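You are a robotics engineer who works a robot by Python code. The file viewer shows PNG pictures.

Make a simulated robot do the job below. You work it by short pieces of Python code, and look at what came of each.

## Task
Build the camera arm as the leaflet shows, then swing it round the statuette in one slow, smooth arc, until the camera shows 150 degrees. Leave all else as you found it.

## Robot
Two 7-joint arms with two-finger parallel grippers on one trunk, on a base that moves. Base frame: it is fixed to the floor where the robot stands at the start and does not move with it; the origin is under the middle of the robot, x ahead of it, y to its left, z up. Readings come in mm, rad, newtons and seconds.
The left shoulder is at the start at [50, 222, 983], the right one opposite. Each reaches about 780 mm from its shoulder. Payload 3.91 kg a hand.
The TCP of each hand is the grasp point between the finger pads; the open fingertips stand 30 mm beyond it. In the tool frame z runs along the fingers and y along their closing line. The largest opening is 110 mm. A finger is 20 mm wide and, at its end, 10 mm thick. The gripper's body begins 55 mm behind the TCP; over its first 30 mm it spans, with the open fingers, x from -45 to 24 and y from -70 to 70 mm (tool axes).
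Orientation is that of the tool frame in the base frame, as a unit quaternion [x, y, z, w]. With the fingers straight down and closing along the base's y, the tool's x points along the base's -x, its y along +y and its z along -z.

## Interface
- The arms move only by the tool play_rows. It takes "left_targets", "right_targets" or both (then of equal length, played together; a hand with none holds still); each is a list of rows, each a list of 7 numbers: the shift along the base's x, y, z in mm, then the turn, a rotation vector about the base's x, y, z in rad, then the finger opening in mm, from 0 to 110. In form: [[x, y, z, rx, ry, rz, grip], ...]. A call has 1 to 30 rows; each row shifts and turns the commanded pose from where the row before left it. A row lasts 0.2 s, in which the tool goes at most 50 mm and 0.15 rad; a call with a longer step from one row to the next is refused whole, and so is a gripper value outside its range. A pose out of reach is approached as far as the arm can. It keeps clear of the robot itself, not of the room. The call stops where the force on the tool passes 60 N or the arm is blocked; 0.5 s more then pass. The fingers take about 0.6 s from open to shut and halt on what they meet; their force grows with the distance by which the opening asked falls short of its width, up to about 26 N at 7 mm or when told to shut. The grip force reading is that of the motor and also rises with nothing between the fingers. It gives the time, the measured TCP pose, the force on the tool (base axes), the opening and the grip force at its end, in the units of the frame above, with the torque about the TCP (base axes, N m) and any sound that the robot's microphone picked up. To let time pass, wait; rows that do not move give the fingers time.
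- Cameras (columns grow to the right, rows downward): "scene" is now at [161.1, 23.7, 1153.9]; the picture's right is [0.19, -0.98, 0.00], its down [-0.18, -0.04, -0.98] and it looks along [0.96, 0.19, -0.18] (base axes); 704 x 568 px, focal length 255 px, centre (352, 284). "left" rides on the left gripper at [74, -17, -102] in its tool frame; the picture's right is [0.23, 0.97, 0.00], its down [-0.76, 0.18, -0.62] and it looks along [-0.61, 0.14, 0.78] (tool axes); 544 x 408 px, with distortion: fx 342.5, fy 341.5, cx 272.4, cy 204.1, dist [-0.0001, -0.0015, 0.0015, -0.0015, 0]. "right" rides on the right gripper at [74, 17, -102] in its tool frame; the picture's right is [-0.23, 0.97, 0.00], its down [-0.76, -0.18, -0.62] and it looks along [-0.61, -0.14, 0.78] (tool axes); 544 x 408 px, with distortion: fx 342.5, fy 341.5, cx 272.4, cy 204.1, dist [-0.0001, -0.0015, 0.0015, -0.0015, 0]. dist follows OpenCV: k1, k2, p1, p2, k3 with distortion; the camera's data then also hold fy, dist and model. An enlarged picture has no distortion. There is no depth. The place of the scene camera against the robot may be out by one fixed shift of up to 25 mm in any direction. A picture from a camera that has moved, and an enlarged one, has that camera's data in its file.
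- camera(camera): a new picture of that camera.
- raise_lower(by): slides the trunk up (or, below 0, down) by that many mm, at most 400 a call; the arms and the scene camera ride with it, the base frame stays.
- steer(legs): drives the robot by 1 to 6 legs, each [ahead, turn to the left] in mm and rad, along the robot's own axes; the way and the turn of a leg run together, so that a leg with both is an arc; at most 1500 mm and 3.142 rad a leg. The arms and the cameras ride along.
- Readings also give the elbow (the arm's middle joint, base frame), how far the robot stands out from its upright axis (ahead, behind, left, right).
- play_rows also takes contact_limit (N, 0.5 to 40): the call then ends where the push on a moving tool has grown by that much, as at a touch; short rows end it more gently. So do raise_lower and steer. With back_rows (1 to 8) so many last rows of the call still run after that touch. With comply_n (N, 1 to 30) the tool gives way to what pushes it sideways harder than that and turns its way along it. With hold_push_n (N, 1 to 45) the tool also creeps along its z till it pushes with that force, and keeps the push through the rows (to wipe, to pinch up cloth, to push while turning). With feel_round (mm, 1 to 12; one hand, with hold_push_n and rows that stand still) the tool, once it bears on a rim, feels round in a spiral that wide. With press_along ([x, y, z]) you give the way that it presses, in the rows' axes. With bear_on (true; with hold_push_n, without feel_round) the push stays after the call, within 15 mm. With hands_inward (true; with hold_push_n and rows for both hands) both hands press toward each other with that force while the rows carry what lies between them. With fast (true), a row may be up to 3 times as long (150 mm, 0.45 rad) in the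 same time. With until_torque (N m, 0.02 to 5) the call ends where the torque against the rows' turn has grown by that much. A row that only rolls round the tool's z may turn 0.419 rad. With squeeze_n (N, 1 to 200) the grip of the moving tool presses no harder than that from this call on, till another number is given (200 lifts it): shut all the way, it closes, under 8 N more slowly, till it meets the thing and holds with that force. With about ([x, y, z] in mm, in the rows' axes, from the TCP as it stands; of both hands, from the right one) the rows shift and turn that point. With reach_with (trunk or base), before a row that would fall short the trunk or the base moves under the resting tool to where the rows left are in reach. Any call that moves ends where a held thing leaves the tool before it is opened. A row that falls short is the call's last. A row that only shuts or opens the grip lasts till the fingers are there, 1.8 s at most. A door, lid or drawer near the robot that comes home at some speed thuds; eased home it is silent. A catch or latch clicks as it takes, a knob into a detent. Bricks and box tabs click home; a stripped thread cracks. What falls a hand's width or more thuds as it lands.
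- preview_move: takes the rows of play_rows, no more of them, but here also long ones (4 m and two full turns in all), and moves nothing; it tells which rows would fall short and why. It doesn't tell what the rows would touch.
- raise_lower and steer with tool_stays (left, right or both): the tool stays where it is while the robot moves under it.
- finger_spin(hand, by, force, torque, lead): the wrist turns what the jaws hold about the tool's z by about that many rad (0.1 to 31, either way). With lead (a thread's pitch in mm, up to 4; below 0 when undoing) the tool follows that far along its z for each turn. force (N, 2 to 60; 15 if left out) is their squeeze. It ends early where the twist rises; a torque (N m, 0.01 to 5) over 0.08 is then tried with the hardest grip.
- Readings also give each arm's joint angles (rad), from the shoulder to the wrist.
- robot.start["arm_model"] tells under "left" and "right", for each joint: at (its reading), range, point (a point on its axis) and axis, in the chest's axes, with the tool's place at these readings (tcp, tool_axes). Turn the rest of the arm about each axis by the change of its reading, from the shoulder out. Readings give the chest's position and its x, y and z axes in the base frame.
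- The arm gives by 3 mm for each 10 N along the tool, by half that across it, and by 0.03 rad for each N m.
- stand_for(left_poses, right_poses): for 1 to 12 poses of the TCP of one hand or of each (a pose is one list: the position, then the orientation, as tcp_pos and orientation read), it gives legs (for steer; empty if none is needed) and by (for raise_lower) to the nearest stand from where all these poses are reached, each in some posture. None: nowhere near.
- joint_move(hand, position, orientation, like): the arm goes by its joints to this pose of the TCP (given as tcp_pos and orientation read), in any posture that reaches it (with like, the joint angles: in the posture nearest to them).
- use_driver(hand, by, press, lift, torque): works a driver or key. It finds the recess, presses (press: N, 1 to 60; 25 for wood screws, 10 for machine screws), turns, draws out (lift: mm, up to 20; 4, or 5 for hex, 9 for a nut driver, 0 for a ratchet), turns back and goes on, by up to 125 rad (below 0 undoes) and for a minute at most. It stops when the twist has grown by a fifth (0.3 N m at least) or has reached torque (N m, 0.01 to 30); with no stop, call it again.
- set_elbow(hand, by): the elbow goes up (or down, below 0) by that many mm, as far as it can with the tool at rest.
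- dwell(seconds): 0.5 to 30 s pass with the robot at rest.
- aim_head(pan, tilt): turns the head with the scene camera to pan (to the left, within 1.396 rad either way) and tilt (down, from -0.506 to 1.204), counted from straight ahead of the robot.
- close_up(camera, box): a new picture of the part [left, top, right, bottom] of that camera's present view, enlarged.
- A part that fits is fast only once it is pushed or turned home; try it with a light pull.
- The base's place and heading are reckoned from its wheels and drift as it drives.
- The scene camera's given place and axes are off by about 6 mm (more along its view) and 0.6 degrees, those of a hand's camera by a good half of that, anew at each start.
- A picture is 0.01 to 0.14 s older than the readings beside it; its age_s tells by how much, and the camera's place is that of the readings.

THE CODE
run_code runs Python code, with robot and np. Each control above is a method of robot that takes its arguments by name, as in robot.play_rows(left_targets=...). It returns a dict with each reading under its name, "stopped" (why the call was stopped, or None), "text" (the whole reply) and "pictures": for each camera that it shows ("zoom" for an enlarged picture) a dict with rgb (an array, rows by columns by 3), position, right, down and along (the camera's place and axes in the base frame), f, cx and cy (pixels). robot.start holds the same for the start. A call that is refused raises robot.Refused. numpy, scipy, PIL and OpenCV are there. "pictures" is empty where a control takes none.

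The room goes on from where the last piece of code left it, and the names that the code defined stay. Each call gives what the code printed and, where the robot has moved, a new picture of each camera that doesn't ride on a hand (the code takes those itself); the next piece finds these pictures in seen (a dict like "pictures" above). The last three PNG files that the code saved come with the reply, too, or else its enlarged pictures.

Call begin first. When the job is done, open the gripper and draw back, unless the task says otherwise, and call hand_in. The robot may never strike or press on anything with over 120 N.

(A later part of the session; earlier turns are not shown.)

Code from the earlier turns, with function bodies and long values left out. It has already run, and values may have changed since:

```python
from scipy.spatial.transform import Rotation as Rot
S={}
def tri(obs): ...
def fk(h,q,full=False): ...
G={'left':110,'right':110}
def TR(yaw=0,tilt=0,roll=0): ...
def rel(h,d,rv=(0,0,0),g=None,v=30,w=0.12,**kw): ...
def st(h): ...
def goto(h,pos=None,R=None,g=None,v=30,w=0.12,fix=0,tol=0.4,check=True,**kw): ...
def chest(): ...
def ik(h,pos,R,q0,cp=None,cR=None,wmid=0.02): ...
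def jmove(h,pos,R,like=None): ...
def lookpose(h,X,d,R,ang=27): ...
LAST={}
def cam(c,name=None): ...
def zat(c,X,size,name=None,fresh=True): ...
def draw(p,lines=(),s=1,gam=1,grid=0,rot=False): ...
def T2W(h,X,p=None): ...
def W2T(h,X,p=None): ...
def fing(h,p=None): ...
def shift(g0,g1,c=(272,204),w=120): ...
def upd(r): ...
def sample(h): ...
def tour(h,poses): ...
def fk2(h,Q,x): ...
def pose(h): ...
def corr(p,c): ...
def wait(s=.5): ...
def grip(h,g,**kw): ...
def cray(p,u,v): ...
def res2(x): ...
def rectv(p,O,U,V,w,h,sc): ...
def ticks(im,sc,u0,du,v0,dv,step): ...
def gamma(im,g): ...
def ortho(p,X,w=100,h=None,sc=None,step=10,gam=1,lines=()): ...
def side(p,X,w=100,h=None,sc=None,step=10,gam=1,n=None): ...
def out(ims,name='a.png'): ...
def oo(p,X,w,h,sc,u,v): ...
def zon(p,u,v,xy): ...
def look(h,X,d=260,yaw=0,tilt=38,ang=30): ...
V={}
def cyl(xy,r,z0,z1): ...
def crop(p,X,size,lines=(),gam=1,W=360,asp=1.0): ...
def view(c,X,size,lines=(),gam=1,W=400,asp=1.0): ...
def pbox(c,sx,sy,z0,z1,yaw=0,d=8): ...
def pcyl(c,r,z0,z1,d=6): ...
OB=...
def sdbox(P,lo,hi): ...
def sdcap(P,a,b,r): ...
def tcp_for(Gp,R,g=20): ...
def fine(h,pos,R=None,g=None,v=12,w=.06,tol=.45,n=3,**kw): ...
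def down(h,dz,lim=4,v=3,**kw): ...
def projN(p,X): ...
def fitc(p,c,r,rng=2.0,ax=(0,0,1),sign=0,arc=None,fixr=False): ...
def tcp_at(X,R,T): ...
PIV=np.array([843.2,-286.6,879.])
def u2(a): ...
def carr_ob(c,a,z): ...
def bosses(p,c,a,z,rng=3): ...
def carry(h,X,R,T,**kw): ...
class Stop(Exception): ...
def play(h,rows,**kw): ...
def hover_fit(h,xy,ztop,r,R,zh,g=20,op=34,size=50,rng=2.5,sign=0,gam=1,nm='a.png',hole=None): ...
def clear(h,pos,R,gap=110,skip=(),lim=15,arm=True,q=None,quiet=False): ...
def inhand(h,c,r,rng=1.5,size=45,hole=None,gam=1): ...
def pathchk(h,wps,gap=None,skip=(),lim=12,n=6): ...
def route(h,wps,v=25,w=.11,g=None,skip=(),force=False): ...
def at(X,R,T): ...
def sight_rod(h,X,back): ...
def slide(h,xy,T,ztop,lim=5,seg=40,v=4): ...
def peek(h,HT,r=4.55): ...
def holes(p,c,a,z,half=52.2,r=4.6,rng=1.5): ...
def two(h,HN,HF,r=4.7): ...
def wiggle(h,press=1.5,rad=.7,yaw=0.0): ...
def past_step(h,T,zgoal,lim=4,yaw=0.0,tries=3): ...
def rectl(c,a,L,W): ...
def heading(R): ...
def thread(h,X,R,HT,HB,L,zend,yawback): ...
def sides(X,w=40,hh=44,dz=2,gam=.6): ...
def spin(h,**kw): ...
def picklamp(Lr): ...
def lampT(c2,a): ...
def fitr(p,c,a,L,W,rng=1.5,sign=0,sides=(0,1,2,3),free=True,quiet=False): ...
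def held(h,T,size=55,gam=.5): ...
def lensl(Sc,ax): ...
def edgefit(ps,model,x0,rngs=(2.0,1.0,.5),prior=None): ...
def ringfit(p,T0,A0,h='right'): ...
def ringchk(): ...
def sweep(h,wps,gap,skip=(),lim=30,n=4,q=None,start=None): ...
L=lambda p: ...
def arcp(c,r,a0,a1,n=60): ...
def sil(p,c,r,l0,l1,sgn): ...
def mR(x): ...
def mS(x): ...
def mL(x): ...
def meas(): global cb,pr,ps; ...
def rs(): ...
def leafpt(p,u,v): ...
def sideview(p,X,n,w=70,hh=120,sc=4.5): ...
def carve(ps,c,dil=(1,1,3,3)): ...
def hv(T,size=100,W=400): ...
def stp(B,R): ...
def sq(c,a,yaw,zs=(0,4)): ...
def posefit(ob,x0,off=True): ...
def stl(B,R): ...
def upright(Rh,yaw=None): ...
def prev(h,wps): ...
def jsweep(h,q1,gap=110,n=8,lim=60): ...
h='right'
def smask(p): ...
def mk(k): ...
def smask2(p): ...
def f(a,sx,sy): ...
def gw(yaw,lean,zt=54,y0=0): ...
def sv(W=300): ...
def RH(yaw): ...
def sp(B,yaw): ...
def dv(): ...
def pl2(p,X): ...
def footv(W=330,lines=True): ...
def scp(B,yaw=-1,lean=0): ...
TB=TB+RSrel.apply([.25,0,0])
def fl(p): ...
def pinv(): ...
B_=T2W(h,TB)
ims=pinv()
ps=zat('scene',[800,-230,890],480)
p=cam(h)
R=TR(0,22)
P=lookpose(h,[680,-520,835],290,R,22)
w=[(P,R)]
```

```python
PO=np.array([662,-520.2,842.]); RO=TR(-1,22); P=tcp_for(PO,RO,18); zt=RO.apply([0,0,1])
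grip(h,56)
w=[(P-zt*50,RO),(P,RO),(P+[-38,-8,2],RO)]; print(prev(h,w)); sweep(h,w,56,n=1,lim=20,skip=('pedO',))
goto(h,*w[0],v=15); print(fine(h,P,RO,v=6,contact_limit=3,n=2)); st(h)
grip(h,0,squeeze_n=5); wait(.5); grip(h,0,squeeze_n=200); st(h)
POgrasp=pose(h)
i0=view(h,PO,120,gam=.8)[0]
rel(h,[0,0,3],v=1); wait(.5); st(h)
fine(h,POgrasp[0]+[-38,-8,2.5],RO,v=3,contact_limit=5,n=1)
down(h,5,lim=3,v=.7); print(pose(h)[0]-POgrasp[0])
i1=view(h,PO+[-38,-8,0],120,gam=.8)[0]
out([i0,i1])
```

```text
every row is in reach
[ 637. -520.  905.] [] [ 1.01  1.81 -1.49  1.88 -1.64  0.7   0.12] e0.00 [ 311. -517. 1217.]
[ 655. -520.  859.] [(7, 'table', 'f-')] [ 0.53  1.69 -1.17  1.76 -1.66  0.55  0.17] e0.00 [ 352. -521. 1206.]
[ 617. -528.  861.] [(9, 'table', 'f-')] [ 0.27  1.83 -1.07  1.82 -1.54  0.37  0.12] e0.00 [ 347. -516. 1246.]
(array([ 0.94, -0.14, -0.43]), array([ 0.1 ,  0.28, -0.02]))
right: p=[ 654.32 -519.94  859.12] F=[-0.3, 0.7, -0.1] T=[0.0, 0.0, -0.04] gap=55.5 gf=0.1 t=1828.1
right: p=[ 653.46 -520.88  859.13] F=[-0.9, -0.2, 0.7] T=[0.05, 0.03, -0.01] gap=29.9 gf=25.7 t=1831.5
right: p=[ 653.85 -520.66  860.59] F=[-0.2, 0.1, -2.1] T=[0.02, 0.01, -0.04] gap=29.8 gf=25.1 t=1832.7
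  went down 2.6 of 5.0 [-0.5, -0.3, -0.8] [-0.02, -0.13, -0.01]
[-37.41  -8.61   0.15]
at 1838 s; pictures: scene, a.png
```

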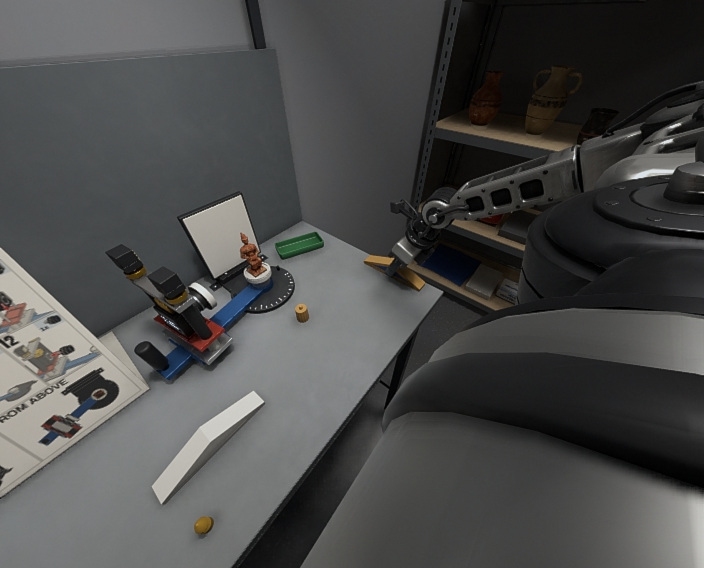

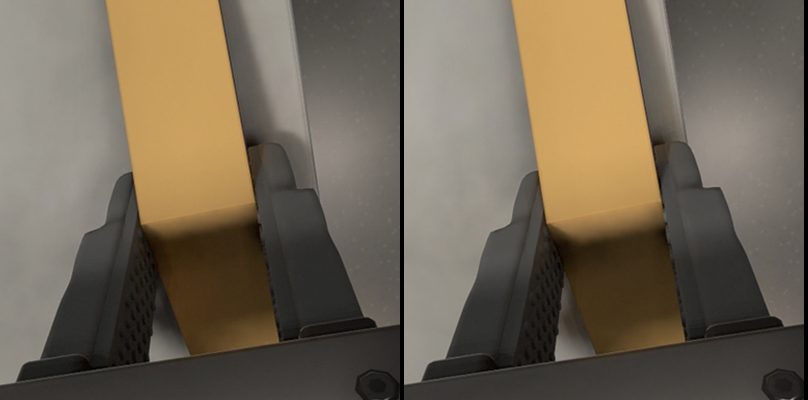

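```python
POaside=pose(h)
grip(h,0,squeeze_n=4); play(h,[[0,0,0,0,0,0,g_] for g_ in (35,42,50,56)],squeeze_n=200); G[h]=56
rel(h,[0,0,70],v=10,contact_limit=3)
OB['pedO']=OB['pedO']+[-37.4,-8.6,0]
CO=np.array([701,-286,845.]); R=TR(-20,15); P=lookpose(h,CO,190,R,27); print(P)
w=[(np.array([660,-420,960]),TR(-10,18)),(P,R)]; print(prev(h,w)); sweep(h,w,56,n=2,lim=25); route(h,w,v=18)
grip(h,70)
V['col']=zat(h,CO,80); upd(robot.aim_head(pan=-0.6,tilt=0.9)); V['col2']=zat('scene',CO,90)
out([ortho(V['col'],[701,-286,858],50,50,8,gam=.8),side(V['col2'],CO,50,60,7,gam=.7),draw(LAST[h],gam=.7)])
```

```text
[ 692.21 -292.74  911.38]
every row is in reach
[ 638. -475.  945.] [] [ 1.1   1.82 -1.44  2.05 -1.76  0.91  0.41] e0.00 [ 305. -514. 1219.]
[ 660. -420.  960.] [] [ 0.77  1.7  -1.02  2.14 -1.84  1.07  0.72] e0.00 [ 345. -518. 1215.]
[ 676. -356.  936.] [] [ 0.91  1.46 -1.16  2.18 -2.02  1.26  1.04] e0.00 [ 397. -514. 1168.]
[ 692. -293.  911.] [(15, 'column', 'f-')] [ 1.07  1.22 -1.37  2.15 -2.11  1.37  1.32] e0.00 [ 461. -493. 1138.]
  goto err right [-0.27 -1.61 -3.12] [0.05 0.01 0.07]
at 1849 s; pictures: scene, a.png
```

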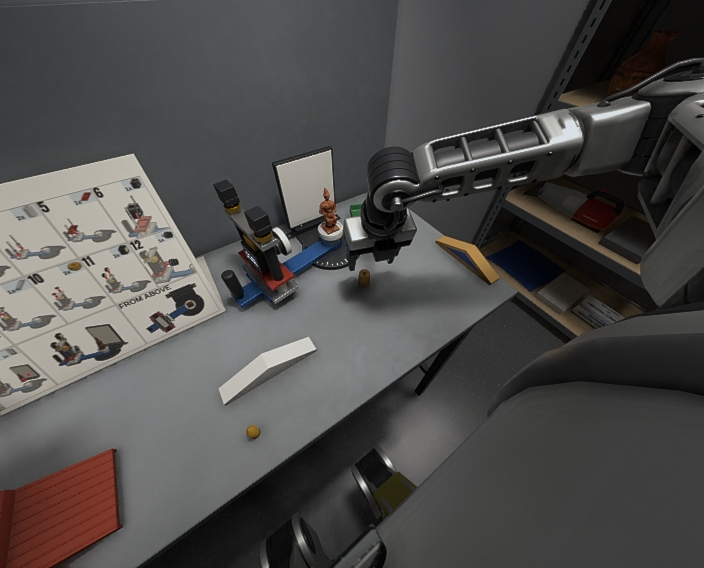

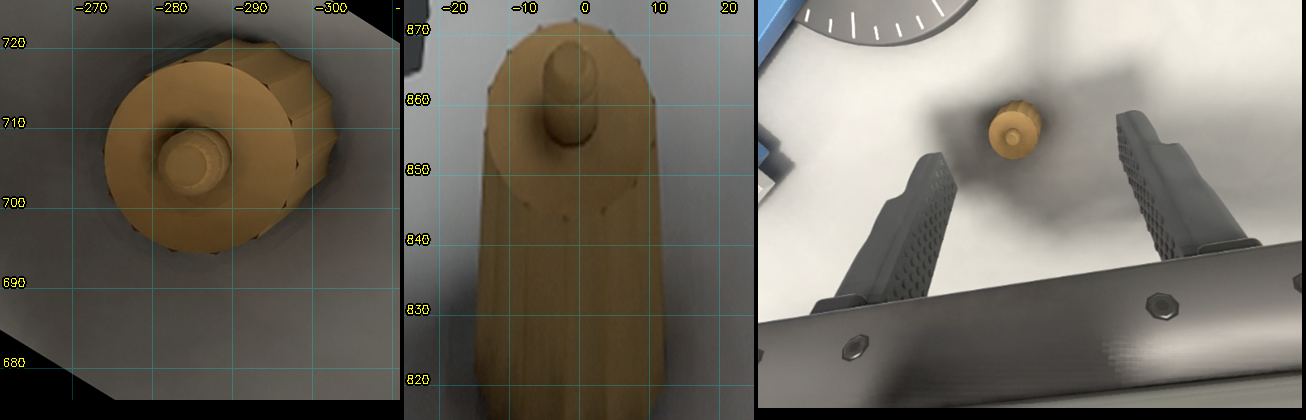

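```python
d=CO-V['col2']['position']; d[2]=0; d/=np.linalg.norm(d); U=np.array([d[1],-d[0],0])
CT,e=tri([pl2(V['col'],[706.3,-286,858]),pl2(V['col2'],np.r_[CO[:2],857.8]+U*-1.3)]); print(CT,e)
print(fitc(V['col'],CT,12,rng=1.5))
RC=TR(-20,0); PC=np.r_[CT[:2],856.]; CA=np.array([572,-415.])
print('r aside',np.linalg.norm(CA-PIV[:2]))
w=[(PC+[0,0,50],RC),(PC,RC),(np.r_[CA,859],RC),(np.r_[CA,930],RC)]; print(prev(h,w)); sweep(h,w,50,n=2,lim=25,skip=('column',))
```

```text
[ 705.04 -286.08  854.28] [1.17, 1.17]
(array([ 705.92, -285.2 ,  854.28]), np.float64(12.261660627974893), 0.8916666666666667)
r aside 300.05999400119975
every row is in reach
[ 699. -289.  910.] [] [ 1.26  1.17 -1.54  2.04 -1.92  1.36  1.27] e0.00 [ 483. -488. 1152.]
[ 705. -286.  906.] [] [ 1.32  1.11 -1.59  1.91 -1.76  1.38  1.17] e0.00 [ 499. -480. 1154.]
[ 705. -286.  881.] [] [ 1.24  1.09 -1.57  1.88 -1.81  1.34  1.17] e0.00 [ 500. -477. 1141.]
[ 705. -286.  856.] [(6, 'table', 'f-')] [ 1.16  1.07 -1.55  1.84 -1.86  1.3   1.16] e0.00 [ 501. -473. 1129.]
[ 639. -351.  858.] [(8, 'table', 'f-')] [ 0.92  1.36 -1.37  2.02 -1.89  1.24  1.05] e0.00 [ 420. -510. 1147.]
[ 572. -415.  859.] [(9, 'table', 'f-')] [ 0.46  1.67 -1.07  2.11 -1.82  1.    0.88] e0.00 [ 356. -520. 1209.]
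[ 572. -415.  894.] [] [ 0.31  1.78 -0.87  2.16 -1.72  1.01  0.86] e0.00 [ 351. -517. 1240.]
[ 572. -415.  930.] [] [ 0.3   1.88 -0.78  2.2  -1.6   1.03  0.83] e0.00 [ 344. -511. 1269.]
at 1849 s; pictures: scene
```

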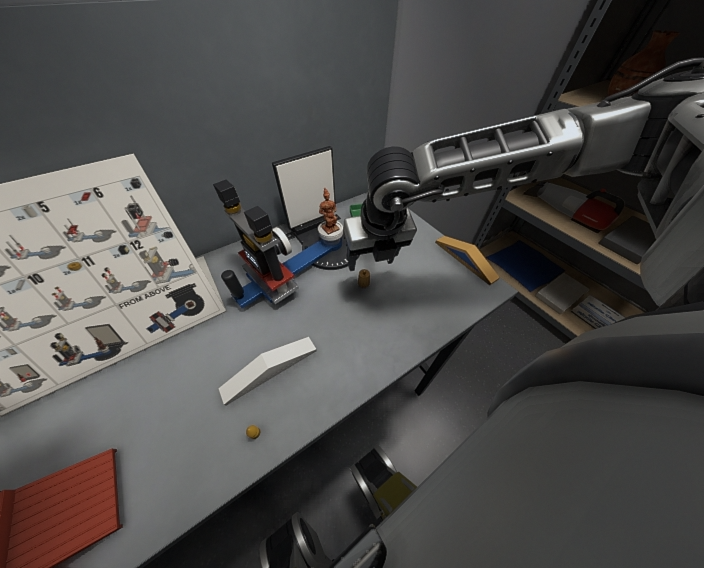

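```python
PC=np.array([705.7,-285.5,857.])
grip(h,50); goto(h,PC+[0,0,48],RC,v=8,w=.06); print(fine(h,PC,RC,v=6,contact_limit=3,n=2)); st(h)
i0=view(h,[*PC[:2],845],70,gam=.7)[0]
grip(h,0,squeeze_n=4); wait(.5); grip(h,0,squeeze_n=15); st(h); COgrasp=pose(h)
i1=view(h,[*PC[:2],845],70,gam=.7)[0]
rel(h,[0,0,4],v=1); wait(.5); st(h)
goto(h,np.r_[CA,862],RC,v=8,contact_limit=4); st(h)
down(h,8,lim=2.5,v=.8); print(pose(h)[0]-COgrasp[0])
out([i0,i1,view(h,[*CA,845],70,gam=.7)[0]])
```

```text
(array([ 1.  , -0.77,  0.18]), array([-0.1 ,  0.12, -0.03]))
right: p=[ 704.7  -284.73  856.82] F=[-0.5, 0.0, 0.4] T=[0.01, -0.01, 0.01] gap=49.9 gf=0.0 t=1854.3
right: p=[ 704.64 -285.06  857.01] F=[-0.2, 0.3, 0.2] T=[-0.01, -0.03, -0.03] gap=26.7 gf=14.8 t=1857.5
right: p=[ 705.57 -283.97  860.51] F=[0.4, 0.0, -0.9] T=[0.02, 0.0, -0.04] gap=26.7 gf=14.8 t=1859.2
right: p=[ 571.09 -416.18  864.16] F=[-0.1, 0.0, -0.1] T=[0.01, 0.02, -0.01] gap=26.7 gf=15.2 t=1867.1
  went down 7.5 of 8.0 [-0.2, 0.1, 0.3] [-0.02, 0.01, 0.0]
[-133.66 -132.12   -0.32]
at 1869 s; pictures: scene, a.png
```

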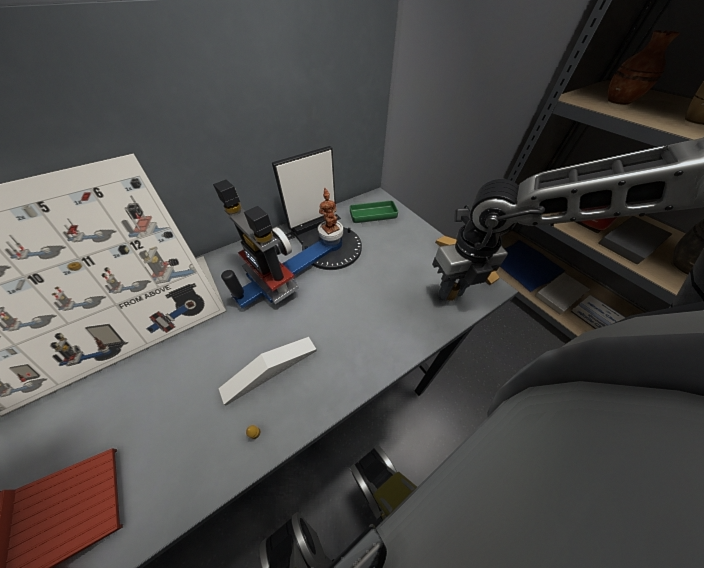

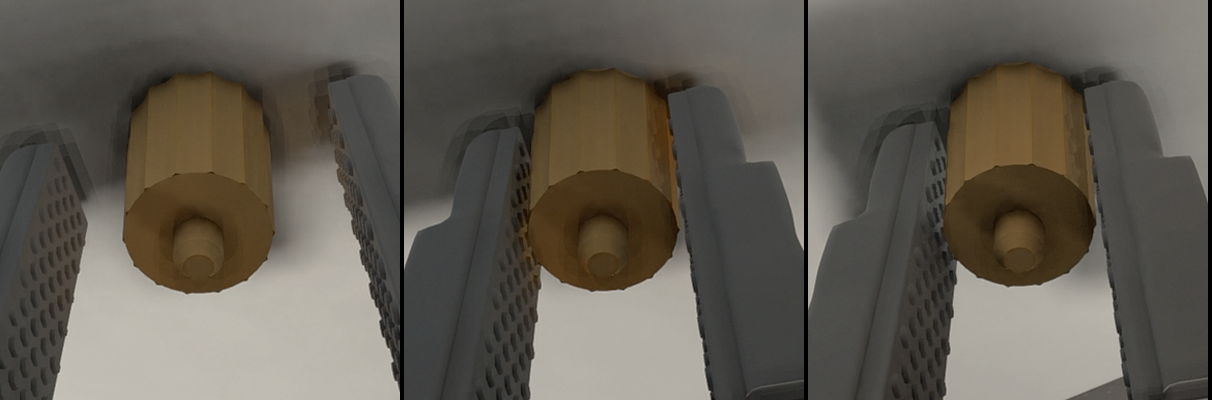

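```python
COaside=pose(h)
grip(h,0,squeeze_n=4); play(h,[[0,0,0,0,0,0,g_] for g_ in (32,38,44,50)],squeeze_n=200); G[h]=50
rel(h,[0,0,70],v=10,contact_limit=3)
OB['column']=pcyl(COaside[0][:2],15,820,864)
R=TR(30,22); P=lookpose(h,[655,-90,830],240,R,24); print(P)
w=[(np.array([640,-330,960]),TR(0,5)),(P,R)]; print(prev(h,w)); sweep(h,w,50,n=3,lim=25); route(h,w,v=20); grip(h,100)
V['pw']=zat(h,[650,-95,830],110); V['pwf']=LAST[h]
out([ortho(V['pw'],[645,-95,829],70,70,7,gam=1),draw(V['pwf'],gam=.8)])
```

```text
[ 643.99 -115.15  945.24]
every row is in reach
[ 594. -387.  937.] [] [ 0.78  1.69 -1.09  2.23 -1.71  1.25  0.81] e0.00 [ 347. -520. 1213.]
[ 617. -359.  948.] [] [ 0.32  1.58 -0.54  2.24 -1.74  1.35  0.8 ] e0.00 [ 373. -520. 1190.]
[ 640. -330.  960.] [] [ 0.61  1.41 -0.71  2.23 -1.8   1.51  0.76] e0.00 [ 401. -514. 1151.]
[ 641. -258.  955.] [] [ 0.87  1.27 -1.02  2.35 -1.92  1.48  0.85] e0.00 [ 439. -502. 1134.]
[ 643. -187.  950.] [] [ 1.17  1.1  -1.4   2.41 -2.05  1.39  0.96] e0.00 [ 495. -479. 1137.]
[ 644. -115.  945.] [] [ 1.34  0.87 -1.64  2.4  -2.19  1.32  1.07] e0.00 [ 554. -437. 1143.]
  goto err right [-1.39  1.81 -2.62] [-0.11  0.13 -0.  ]
at 1880 s; pictures: scene, a.png
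```

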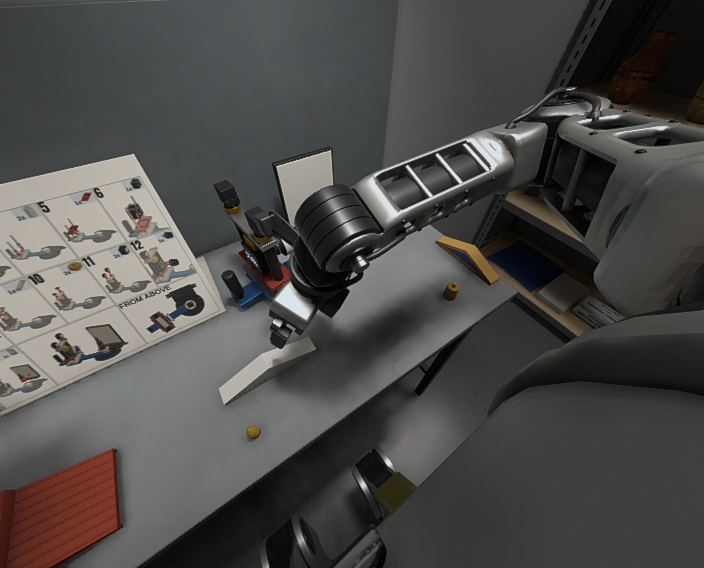

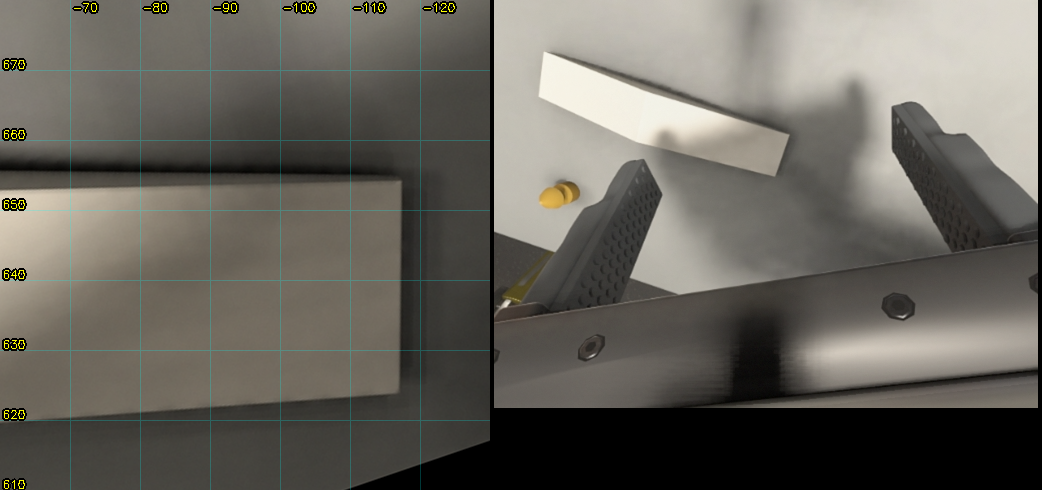

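```python
out([ortho(V['pwf'],[640,-30,829],200,80,4,gam=1)],'b.png')
RW=TR(89,0); PW=np.array([640.4,-31.7,859.])
w=[(PW+[0,0,60],RW),(PW,RW),(PW+[-12,12,2],RW)]; print(prev(h,w)); sweep(h,w,56,n=2,lim=25,skip=('pedW',))
grip(h,56); goto(h,*w[0],v=15,w=.1); fine(h,*w[0],v=5,n=1)
p=zat(h,[640,-31,845],170); out([ortho(p,[640,-31.7,859],90,70,6,gam=1),draw(LAST[h],gam=.8)],'a.png')
```

```text
every row is in reach
[642. -74. 932.] [] [ 1.46  0.64 -1.74  2.21 -1.94  1.3   0.58] e0.00 [ 601. -385. 1162.]
[640. -32. 919.] [] [ 1.54  0.37 -1.83  1.98 -1.71  1.34  0.08] e0.00 [ 637. -312. 1179.]
[640. -32. 889.] [] [ 1.45  0.37 -1.84  1.94 -1.8   1.33  0.07] e0.00 [ 635. -311. 1152.]
[640. -32. 859.] [(9, 'table', 'f-')] [ 1.35  0.36 -1.84  1.9  -1.88  1.32  0.05] e0.00 [ 631. -310. 1127.]
[634. -26. 860.] [(10, 'table', 'f-')] [ 1.36  0.34 -1.84  1.91 -1.88  1.32  0.08] e0.00 [ 632. -304. 1127.]
[628. -20. 861.] [(11, 'table', 'f-')] [ 1.36  0.32 -1.85  1.91 -1.88  1.32  0.11] e0.00 [ 634. -298. 1128.]
at 1884 s; pictures: scene, b.png, a.png
```

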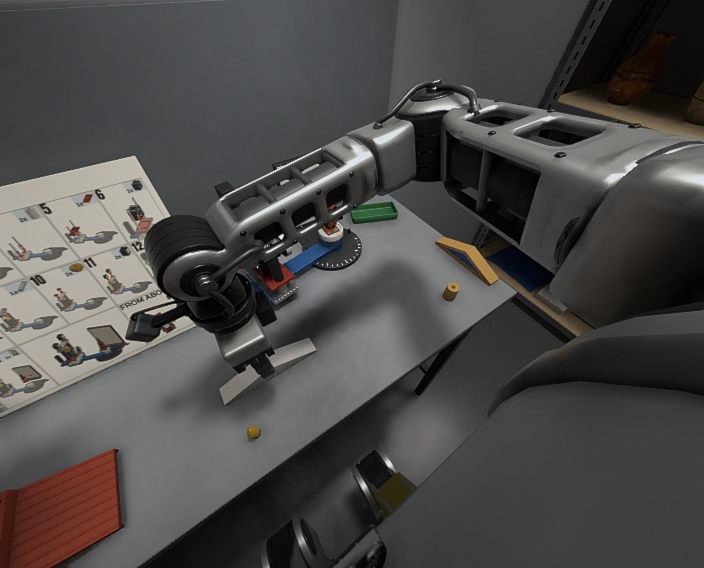

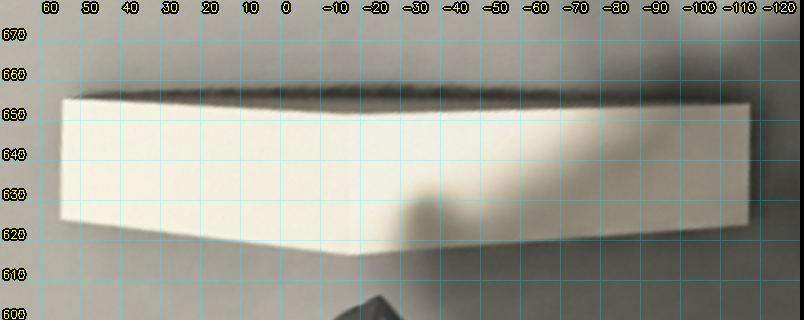

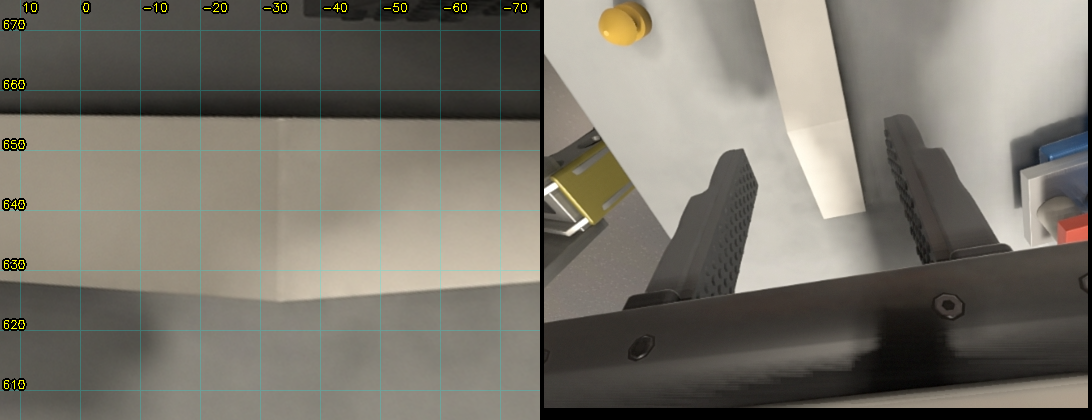

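```python
RW=TR(89.5,0); PW=np.array([640.1,-31.7,859.])
print(fine(h,PW,RW,v=6,contact_limit=3,n=2))
grip(h,0,squeeze_n=5); wait(.5); grip(h,0,squeeze_n=200); st(h); PWgrasp=pose(h)
rel(h,[0,0,3],v=1); wait(.5); st(h)
fine(h,PWgrasp[0]+[-12,12,2.5],RW,v=2,contact_limit=5,n=1)
down(h,5,lim=3,v=.7); print(pose(h)[0]-PWgrasp[0]); PWaside=pose(h)
grip(h,0,squeeze_n=4); play(h,[[0,0,0,0,0,0,g_] for g_ in (35,42,50,56)],squeeze_n=200); G[h]=56
rel(h,[0,0,70],v=10,contact_limit=3)
OB['pedW']=OB['pedW']+np.r_[(PWaside[0]-PWgrasp[0])[:2],0]
p=zat(h,[630,-60,835],200); out([ortho(p,[630,-80,829],90,70,6,gam=1),draw(LAST[h],gam=.8)],'a.png')
# plan the swing
PV0=np.array([843.6,-286.6]); RHd=246.
def swp(ang,tilt=0,z=915,r=RHd,flip=0):
    R=TR(ang+flip,-tilt if not flip else tilt); Gp=np.r_[PV0+r*u2(ang)[:2],z-15]; return (tcp_for(Gp,R,15),R)
cp,cR=chest(); print(cp)
for cz in [1000,1100,1190,1235]:
  for tilt in [0,8]:
    q=np.array([1.5,.3,-1.8,1.4,-1.5,1.4,0]); o=[]
    for ang in [98.6,125,150,175,200,225,250]:
        P,R=swp(ang,tilt); q,e,el,mg=ik(h,P,R,q,cp=np.r_[cp[:2],cz],cR=cR,wmid=.005); o.append((round(e,2),round(float(q[3]),2),round(float(q[6]),2)))
    print(cz,tilt,[tuple(float(a_) for a_ in x_) for x_ in o])
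```

```text
(array([-1.18,  0.58, -0.96]), array([ 0.12, -0.37, -0.07]))
right: p=[640.69 -31.7  860.13] F=[-0.4, -0.8, -0.3] T=[-0.02, 0.03, 0.04] gap=29.7 gf=25.3 t=1891.5
right: p=[639.48 -31.09 863.14] F=[-0.1, -1.0, -1.3] T=[0.01, 0.0, -0.02] gap=29.7 gf=26.2 t=1893.1
STOP right stopped in row 6 (right hand): the force on the tool changed by as much as was asked; the commanded pose now lies on the row's line, as far along as t
  went down 2.1 of 5.0 [-0.1, 0.2, -1.3] [0.02, -0.01, -0.02]
[-11.85  11.78  -0.1 ]
[ 302.8    0.3 1194.9]
1000 0 [(0.0, 1.25, -0.73), (0.0, 1.83, -0.93), (0.0, 2.2, -1.32), (0.0, 2.32, -1.99), (0.0, 2.14, -2.85), (12.53, 2.06, -2.99), (25.78, 2.08, -2.99)]
1000 8 [(0.0, 1.2, -0.7), (0.0, 1.85, -0.86), (0.0, 2.27, -1.22), (0.0, 2.42, -1.95), (0.0, 2.21, -2.96), (13.11, 2.09, -2.99), (27.74, 2.05, -2.99)]
1100 0 [(0.0, 1.32, -0.69), (0.0, 1.89, -0.85), (0.0, 2.27, -1.25), (0.0, 2.4, -1.99), (0.0, 2.21, -2.88), (11.91, 2.11, -2.99), (22.94, 1.98, -2.99)]
1100 8 [(0.0, 1.27, -0.65), (0.0, 1.92, -0.76), (0.0, 2.35, -1.12), (0.08, 2.5, -1.94), (0.0, 2.28, -2.92), (12.77, 2.14, -2.99), (23.82, 1.97, -2.99)]
1190 0 [(0.0, 1.27, -0.69), (0.0, 1.85, -0.84), (0.0, 2.22, -1.24), (0.0, 2.35, -1.98), (0.0, 2.16, -2.86), (10.17, 2.01, -2.99), (19.95, 1.8, -2.99)]
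1190 8 [(0.0, 1.22, -0.64), (0.0, 1.87, -0.72), (0.0, 2.3, -1.1), (0.0, 2.45, -1.91), (0.0, 2.23, -2.87), (0.56, 1.76, -1.78), (0.14, 1.11, -2.08)]
1235 0 [(0.0, 1.21, -0.71), (0.0, 1.79, -0.85), (0.0, 2.16, -1.26), (0.0, 2.28, -1.99), (0.0, 2.1, -2.84), (9.08, 1.94, -2.99), (18.26, 1.68, -2.99)]
1235 8 [(0.0, 1.16, -0.66), (0.0, 1.81, -0.73), (0.0, 2.23, -1.11), (0.0, 2.37, -1.88), (0.0, 2.16, -2.82), (0.0, 1.71, -1.9), (2.05, 1.19, -2.11)]
at 1903 s; pictures: scene, a.png
```

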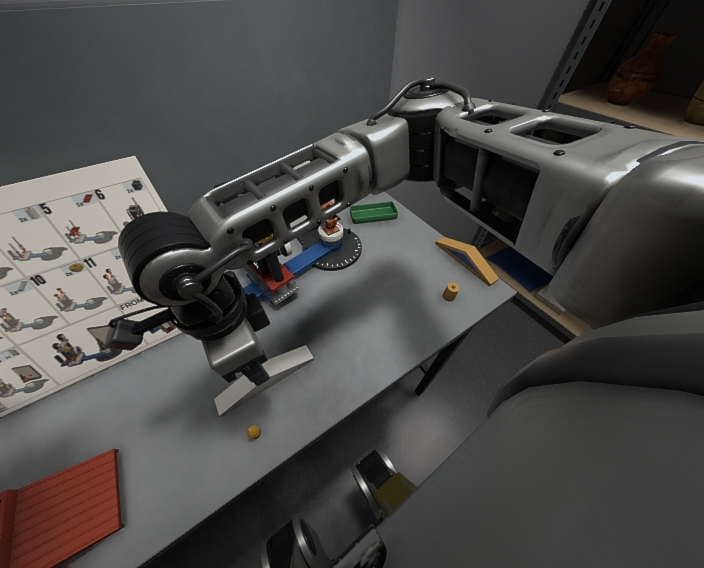

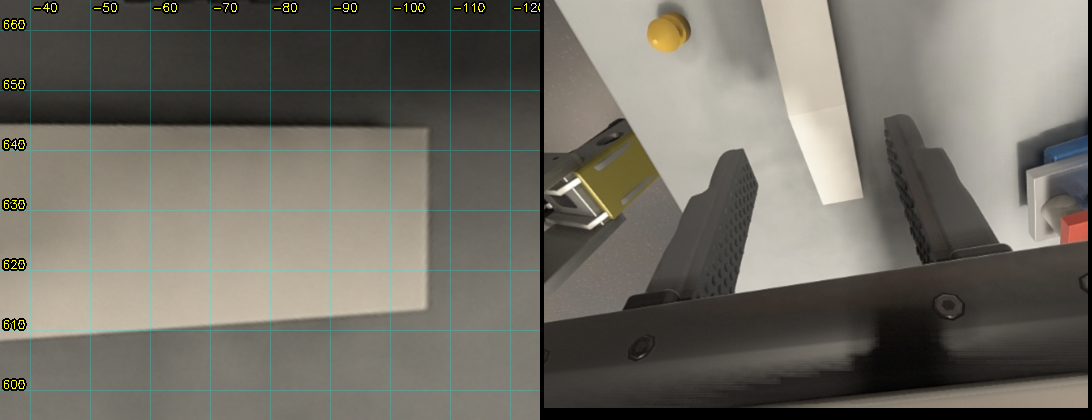

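```python
for cz in [1130,1195,1235]:
  for tilt in [0,5]:
    q=np.array([1.5,.3,-1.8,1.3,1.6,-1.4,2.4]); o=[]
    for ang in [98.6,125,150,165,180,200,225,250]:
        P,R=swp(ang,tilt); q,e,el,mg=ik(h,P,R,q,cp=np.r_[cp[:2],cz],cR=cR,wmid=.005); o.append((round(e,2),round(mg,2)))
        if cz==1195 and tilt==5: print('   ',ang,q.round(2),el.round())
    print(cz,tilt,[tuple(float(a_) for a_ in x_) for x_ in o])
print(S['right_joint angles'])
Pm=np.array([660,-260,1010.]); Rm=TR(60,0)
qm,e,el,mg=ik(h,Pm,Rm,S['right_joint angles'],wmid=.005); print(qm,e,el)
def fkw(q): cp,cR=chest(); T,Rt=fk(h,np.array(q)); return cR@T+cp,Rot.from_matrix(cR@Rt)
for q6 in [1.0,.6,.3]:
    qa=qm.copy(); qa[5]=q6; P,R=fkw(qa); print(q6,P.round(),R.apply([0,0,1]).round(2),clear(h,P,R,gap=56,q=qa,lim=60,quiet=True))
```

```text
1130 0 [(0.0, 0.54), (0.0, 0.58), (0.0, 0.25), (0.0, 0.13), (0.0, 0.13), (0.0, 0.31), (0.0, 0.49), (0.0, 0.41)]
1130 5 [(0.0, 0.51), (0.0, 0.56), (0.0, 0.2), (0.0, 0.07), (0.0, 0.07), (0.0, 0.26), (0.0, 0.59), (0.0, 0.29)]
1195 0 [(0.0, 0.56), (0.0, 0.59), (0.0, 0.3), (0.0, 0.18), (0.0, 0.18), (0.0, 0.36), (0.0, 0.66), (0.0, 0.55)]
    98.6 [ 1.44  0.2  -1.68  1.24  1.44 -1.47  2.48] [ 646. -262. 1155.]
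    125 [ 1.44  0.49 -1.73  1.86  1.34 -1.46  2.36] [ 622. -345. 1157.]
    150 [ 1.36  0.86 -1.7   2.26  1.19 -1.47  1.97] [ 557. -434. 1148.]
    165 [ 1.2   1.15 -1.56  2.39  1.13 -1.45  1.54] [ 484. -485. 1144.]
    180 [ 0.93  1.41 -1.29  2.39  1.16 -1.35  1.01] [ 409. -513. 1160.]
    200 [ 0.5   1.62 -0.87  2.2   1.35 -1.16  0.29] [ 364. -520. 1201.]
    225 [ 0.64  1.52 -0.9   1.76  1.53 -1.25 -0.57] [ 381. -518. 1178.]
    250 [ 0.97  1.16 -0.98  1.13  1.44 -1.48 -1.32] [ 469. -488. 1129.]
1195 5 [(0.0, 0.52), (0.0, 0.55), (0.0, 0.25), (0.0, 0.12), (0.0, 0.12), (0.0, 0.32), (0.0, 0.76), (0.0, 0.53)]
1235 0 [(0.0, 0.59), (0.0, 0.58), (0.0, 0.36), (0.0, 0.25), (0.0, 0.25), (0.0, 0.41), (0.0, 0.75), (0.0, 0.64)]
1235 5 [(0.0, 0.55), (0.0, 0.54), (0.0, 0.31), (0.0, 0.19), (0.0, 0.19), (0.0, 0.37), (0.0, 0.81), (0.0, 0.61)]
[1.422, 0.36, -1.682, 2.005, -1.765, 1.482, 0.098]
[ 1.68  1.18 -1.67  2.17 -1.54  1.54 -0.06] 1.5562573366949105e-05 [ 484.68 -489.19 1206.99]
1.0 [ 714. -178. 1037.] [ 0.29  0.43 -0.86] [(48, 'rodN', 'f+'), (55, 'tubeN', 'f+'), (43, 'bar', 'f+'), (40, 'nutN', 'f+'), (35, 'lampN', 'f+')]
0.6 [ 745. -132. 1089.] [ 0.45  0.68 -0.59] [(45, 'rodN', 'f+'), (58, 'nutN', 'f+'), (21, 'lampN', 'f+')]
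0.3 [ 759. -110. 1139.] [ 0.52  0.79 -0.32] []
at 1903 s; pictures: none, as the robot has not moved
```

```python
r=upd(robot.raise_lower(by=30)); print(S['chest position'])
Pm=np.array([650,-270,1080.]); qm,e,el,mg=ik(h,Pm,Rm,S['right_joint angles'],wmid=.005); print(qm,e)
w=[(np.array([630,-80,1060]),TR(75,0)),(Pm,Rm)]; print(prev(h,w)); sweep(h,w,56,n=2,lim=40); route(h,w,v=25)
qm=np.array(S['right_joint angles']); print(qm,S['right_elbow'])
qa=qm.copy(); qa[5]=.35; jsweep(h,qa,56,n=4)
PA_,RA_=fkw(qa); jmove(h,PA_,RA_,like=qa)
q0=np.array(S['right_joint angles']); qf=q0.copy(); qf[4]+=np.pi; qf[5]*=-1; qf[6]+=np.pi if q0[6]<-.2 else -np.pi
print(qf); jsweep(h,qf,56,n=6)
```

```text
[303.1, -0.3, 1225.3]
[ 1.82  1.22 -1.68  2.19 -1.43  1.62 -0.08] 1.7369222121158756e-05
every row is in reach
[ 629.  -51. 1011.] [] [ 1.71  0.45 -1.8   2.1  -1.55  1.37  0.2 ] e0.00 [ 628. -334. 1259.]
[ 630.  -80. 1060.] [] [ 1.86  0.56 -1.78  2.16 -1.39  1.39  0.25] e0.00 [ 606. -364. 1297.]
[ 640. -175. 1070.] [] [ 1.86  0.92 -1.76  2.23 -1.41  1.5   0.12] e0.00 [ 543. -446. 1277.]
[ 650. -270. 1080.] [] [ 1.82  1.22 -1.68  2.19 -1.43  1.62 -0.08] e0.00 [ 470. -495. 1253.]
[ 1.61  1.21 -1.45  2.19 -1.46  1.7  -0.07] [474.9, -492.3, 1231.0]
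[ 650. -268. 1081.] [-0.01  0.   -1.  ] []
[ 685. -215. 1091.] [ 0.18  0.28 -0.94] []
[ 717. -169. 1122.] [ 0.34  0.52 -0.78] []
[ 741. -134. 1170.] [ 0.47  0.71 -0.53] []
[ 755. -114. 1229.] [ 0.54  0.81 -0.22] []
right [754.5, -113.4, 1228.7] [1.63, 1.215, -1.475, 2.18, -1.428, 0.337, -0.103] [477.6, -493.5, 1238.6]
[ 1.63  1.22 -1.48  2.18  1.71 -0.34 -3.24]
[ 755. -114. 1229.] [ 0.54  0.81 -0.22] []
[ 739. -100. 1256.] [ 0.46  0.88 -0.08] []
[ 743. -102. 1282.] [0.48 0.88 0.06] []
[ 759. -112. 1292.] [0.56 0.82 0.11] []
[ 774. -123. 1281.] [0.64 0.77 0.05] []
[ 775. -124. 1254.] [ 0.64  0.76 -0.09] []
[ 755. -114. 1229.] [ 0.54  0.81 -0.22] []
at 1910 s; pictures: scene
```

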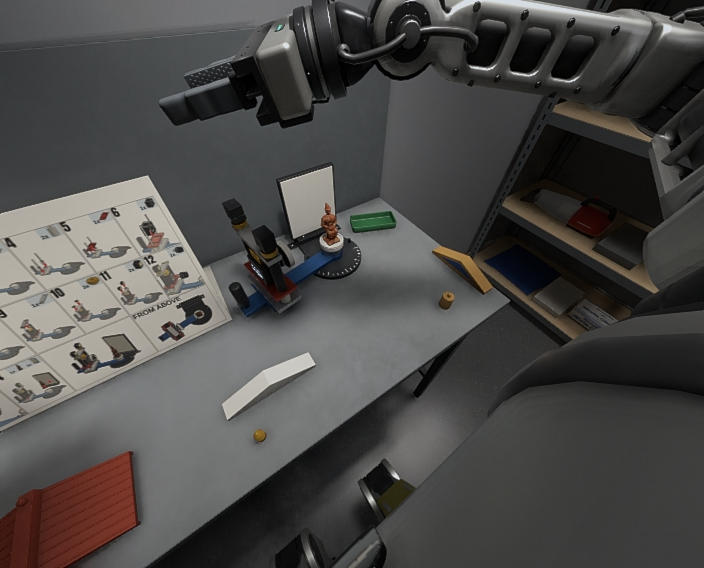

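```python
qf[6]=1.2; jsweep(h,qf,56,n=6)
jmove(h,*fkw(qf),like=qf)
q1=np.array(S['right_joint angles']); q1[5]=-1.7; jsweep(h,q1,56,n=5)
jmove(h,*fkw(q1),like=q1); print(heading(pose(h)[1]))
```

```text
[ 755. -114. 1229.] [ 0.54  0.81 -0.22] []
[ 739. -100. 1256.] [ 0.46  0.88 -0.08] []
[ 743. -102. 1282.] [0.48 0.88 0.06] []
[ 759. -112. 1292.] [0.56 0.82 0.11] []
[ 774. -123. 1281.] [0.64 0.77 0.05] []
[ 775. -124. 1254.] [ 0.64  0.76 -0.09] []
[ 755. -114. 1229.] [ 0.54  0.81 -0.22] []
right [754.2, -113.3, 1228.7] [1.827, 1.211, -1.681, 2.176, 1.801, -0.286, 1.157] [474.9, -493.1, 1251.4]
[ 757. -115. 1229.] [ 0.54  0.81 -0.23] []
[ 742. -128. 1179.] [ 0.46  0.74 -0.49] []
[ 721. -153. 1137.] [ 0.35  0.61 -0.71] [(58, 'lampN', 'f-')]
[ 695. -187. 1105.] [ 0.21  0.43 -0.88] []
[ 665. -228. 1087.] [ 0.05  0.22 -0.97] []
[ 634. -272. 1083.] [-0.11 -0.01 -0.99] []
right [633.3, -272.0, 1082.8] [1.82, 1.213, -1.667, 2.171, 1.799, -1.707, 1.15] [473.9, -494.7, 1251.1]
169.73493784453655
at 1917 s; pictures: scene
```

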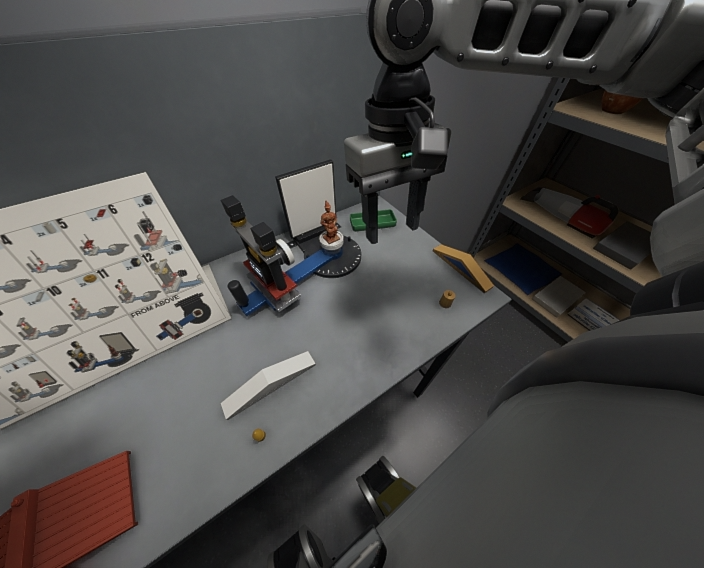

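```python
TILT=4; ZS=918
def arcrows(P0,R0,total,g,n=26,ramp=(2.5,4.)):
    "rows that turn the pose (P0,R0) about the pivot's axis by total degrees"
    r=np.linalg.norm(P0[:2]-PV0); e=np.degrees(np.array(ramp)/r); mid=(total-2*e.sum())/n; st_=np.r_[e,[mid]*n,e[::-1]]
    rows=[]; P=np.array(P0); C=np.r_[PV0,0]
    for s in st_:
        P1=C+Rot.from_euler('z',s,degrees=True).apply(P-C); rows.append([*(P1-P).tolist(),0,0,float(np.radians(s)),g]); P=P1
    return rows
w=[(swp(150,TILT,ZS)[0]+[0,0,90],swp(150,TILT,ZS)[1]),swp(140,TILT,ZS)]
print(prev(h,w)); sweep(h,w,56,n=2,lim=40)
route(h,w,v=20); grip(h,30); fine(h,*w[1],v=3,n=2)
sweep(h,[swp(a_,TILT,ZS) for a_ in range(150,256,15)],30,n=1,lim=40)
P0,R0=pose(h); print(P0,S['right_tcp_pos'],S['right_joint angles'])
rows=arcrows(P0,R0,110,30,n=19); print(len(rows),robot.preview_move(right_targets=rows)['text'][:300])
```

```text
every row is in reach
[ 633. -218. 1045.] [] [ 1.74  1.08 -1.71  2.27  1.66 -1.55  1.54] e0.00 [ 510. -474. 1246.]
[ 630. -163. 1008.] [] [ 1.65  0.88 -1.75  2.31  1.46 -1.48  1.96] e0.00 [ 559. -437. 1233.]
[ 642. -145.  963.] [] [ 1.48  0.79 -1.73  2.22  1.32 -1.46  2.07] e0.00 [ 576. -418. 1197.]
[ 654. -128.  918.] [(38, 'pedW', 'f+')] [ 1.31  0.7  -1.69  2.09  1.19 -1.46  2.13] e0.00 [ 585. -398. 1156.]
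[ 630. -163.  918.] [] [ 1.25  0.86 -1.67  2.22  1.13 -1.46  1.93] e0.00 [ 552. -434. 1154.]
[ 605. -223.  918.] [] [ 1.09  1.13 -1.53  2.34  1.07 -1.43  1.51] e0.00 [ 482. -482. 1155.]
[ 597. -287.  918.] [] [ 0.81  1.38 -1.25  2.34  1.11 -1.32  1.  ] e0.00 [ 413. -510. 1174.]
[ 605. -351.  918.] [] [ 0.42  1.54 -0.86  2.22  1.24 -1.18  0.47] e0.00 [ 376. -518. 1205.]
[ 630. -410.  918.] [(39, 'column', 'f+')] [ 0.31  1.58 -0.72  2.01  1.4  -1.12 -0.06] e0.00 [ 371. -519. 1217.]
[ 669. -461.  918.] [] [ 0.52  1.48 -0.83  1.73  1.48 -1.23 -0.56] e0.00 [ 387. -516. 1191.]
[ 720. -501.  918.] [(36, 'pedO', 'f+')] [ 0.73  1.29 -0.88  1.38  1.44 -1.38 -1.02] e0.00 [ 429. -502. 1157.]
[ 780. -525.  918.] [] [ 1.02  1.05 -1.03  0.94  1.4  -1.45 -1.49] e0.00 [ 498. -471. 1145.]
[ 655.87 -128.35  917.85] [654.2, -128.8, 918.0] [1.424, 0.677, -1.824, 2.086, 1.237, -1.375, 2.171]
23 every row is in reach
at 1922 s; pictures: scene
```

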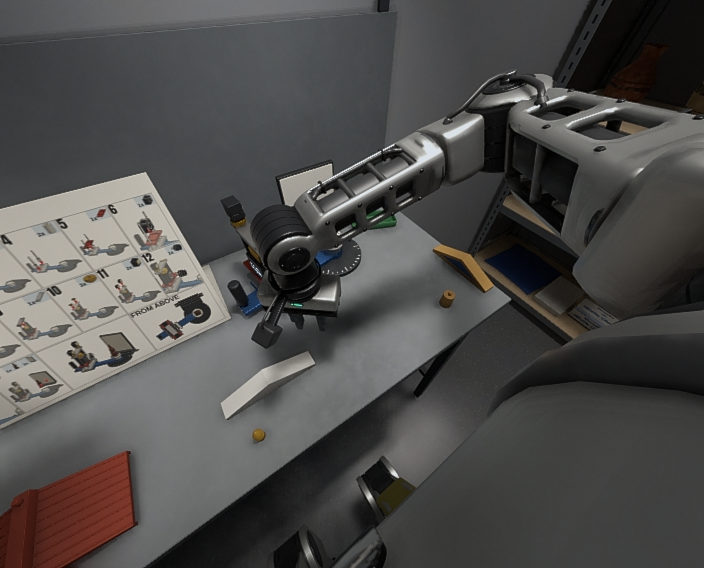

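```python
t0=S['clock']; a0=np.degrees(np.arctan2(*(P0[:2]-PV0)[::-1])); c0=S['chest position']
r=upd(robot.play_rows(right_targets=rows,contact_limit=35)); print(r['text'])
P1,R1=pose(h); a1=np.degrees(np.arctan2(*(P1[:2]-PV0)[::-1]))%360
print('time',S['clock']-t0,'len',sum(np.linalg.norm(x[:3]) for x in rows),'angle',a1-a0,'r',np.linalg.norm(P0[:2]-PV0),np.linalg.norm(P1[:2]-PV0),'z',P1[2],P1-S['right_tcp_pos'],np.degrees((R1*R0.inv()).as_rotvec()),c0)
```

```text
clock: 1941.4
left_tcp_pos: [679.5, 420.1, 1140.0]
left_orientation: [0.985, 0.0, 0.173, -0.001]
left_wrist_force: [0.1, 0.5, -0.1]
left_torque: [-0.01, 0.01, 0.01]
left_finger_gap: 67.5
left_grip_force: 0.1
left_joint angles: [0.431, 1.812, -0.264, 2.044, -1.435, 1.307, 0.414]
left_elbow: [343.1, 510.9, 1297.3]
right_tcp_pos: [758.3, -515.1, 915.6]
right_orientation: [-0.573, 0.819, 0.02, 0.027]
right_wrist_force: [-1.1, -0.1, 0.1]
right_torque: [0.02, -0.02, -0.03]
right_finger_gap: 29.7
right_grip_force: 0.0
right_joint angles: [1.466, 1.164, -1.873, 1.11, 1.787, -1.18, -1.323]
right_elbow: [487.1, -489.6, 1207.4]
right joints allow a turn about the tool's z of: [4.363, -1.571]
trunk travel left (down, up): [-467.0, 15.0]
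robot x, y, heading: [301.5, 3.3, -0.005]
stands out: [515.0, 293.0, 579.0, 613.0]
chest position: [303.1, 0.4, 1229.0]
chest axes: [[1.0, 0.0007, -0.0001], [-0.0007, 1.0, 0.0], [0.0001, 0.0, 1.0]]
head pan, tilt: [-0.599, 0.899]
stops so far: 1
time 19.5 len 471.2100471994287 angle 109.89967593034643 r 245.53561439743726 245.28338061330496 z 916.193555653543 [ 0.48 -1.65  0.59] [  0.39   0.18 110.1 ] [303.5, 1.2, 1221.5]
at 1941 s; pictures: scene
```

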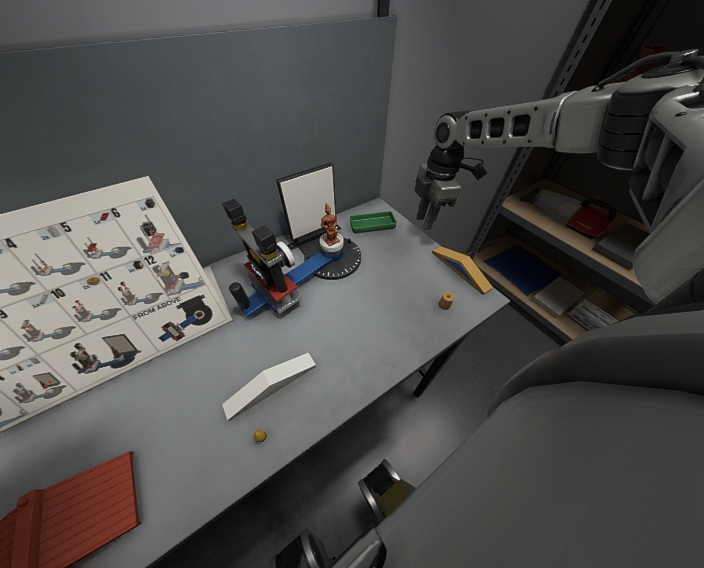

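```python
rel(h,[0,0,110],v=20); grip(h,90)
def foot(ang):
    u=u2(ang)[:2]; t=np.array([-u[1],u[0]]); f=lambda r0,r1,w,z:np.array([[*(PV0+r_*u+t_*t),z] for r_,t_ in[(r0,-w),(r1,-w),(r1,w),(r0,w),(r0,-w)]])
    return [f(0,259,20,835),f(143,207,45,835),f(150,200,68,847)]
p=cam(h); ps=zat('scene',[830,-470,835],260)
out([ortho(p,[830,-470,840],200,200,2.8,step=20,gam=.8),ortho(ps,[830,-470,840],200,200,2.8,step=20,gam=.8)])
im=ortho(ps,[800,-470,840],240,200,3,step=20,gam=.8,lines=[np.c_[L[:,:2],np.full(5,840)] for L in foot(250)]); out([im,draw(ps,gam=.7)],'b.png')
```

```text
at 1944 s; pictures: scene, a.png, b.png
```

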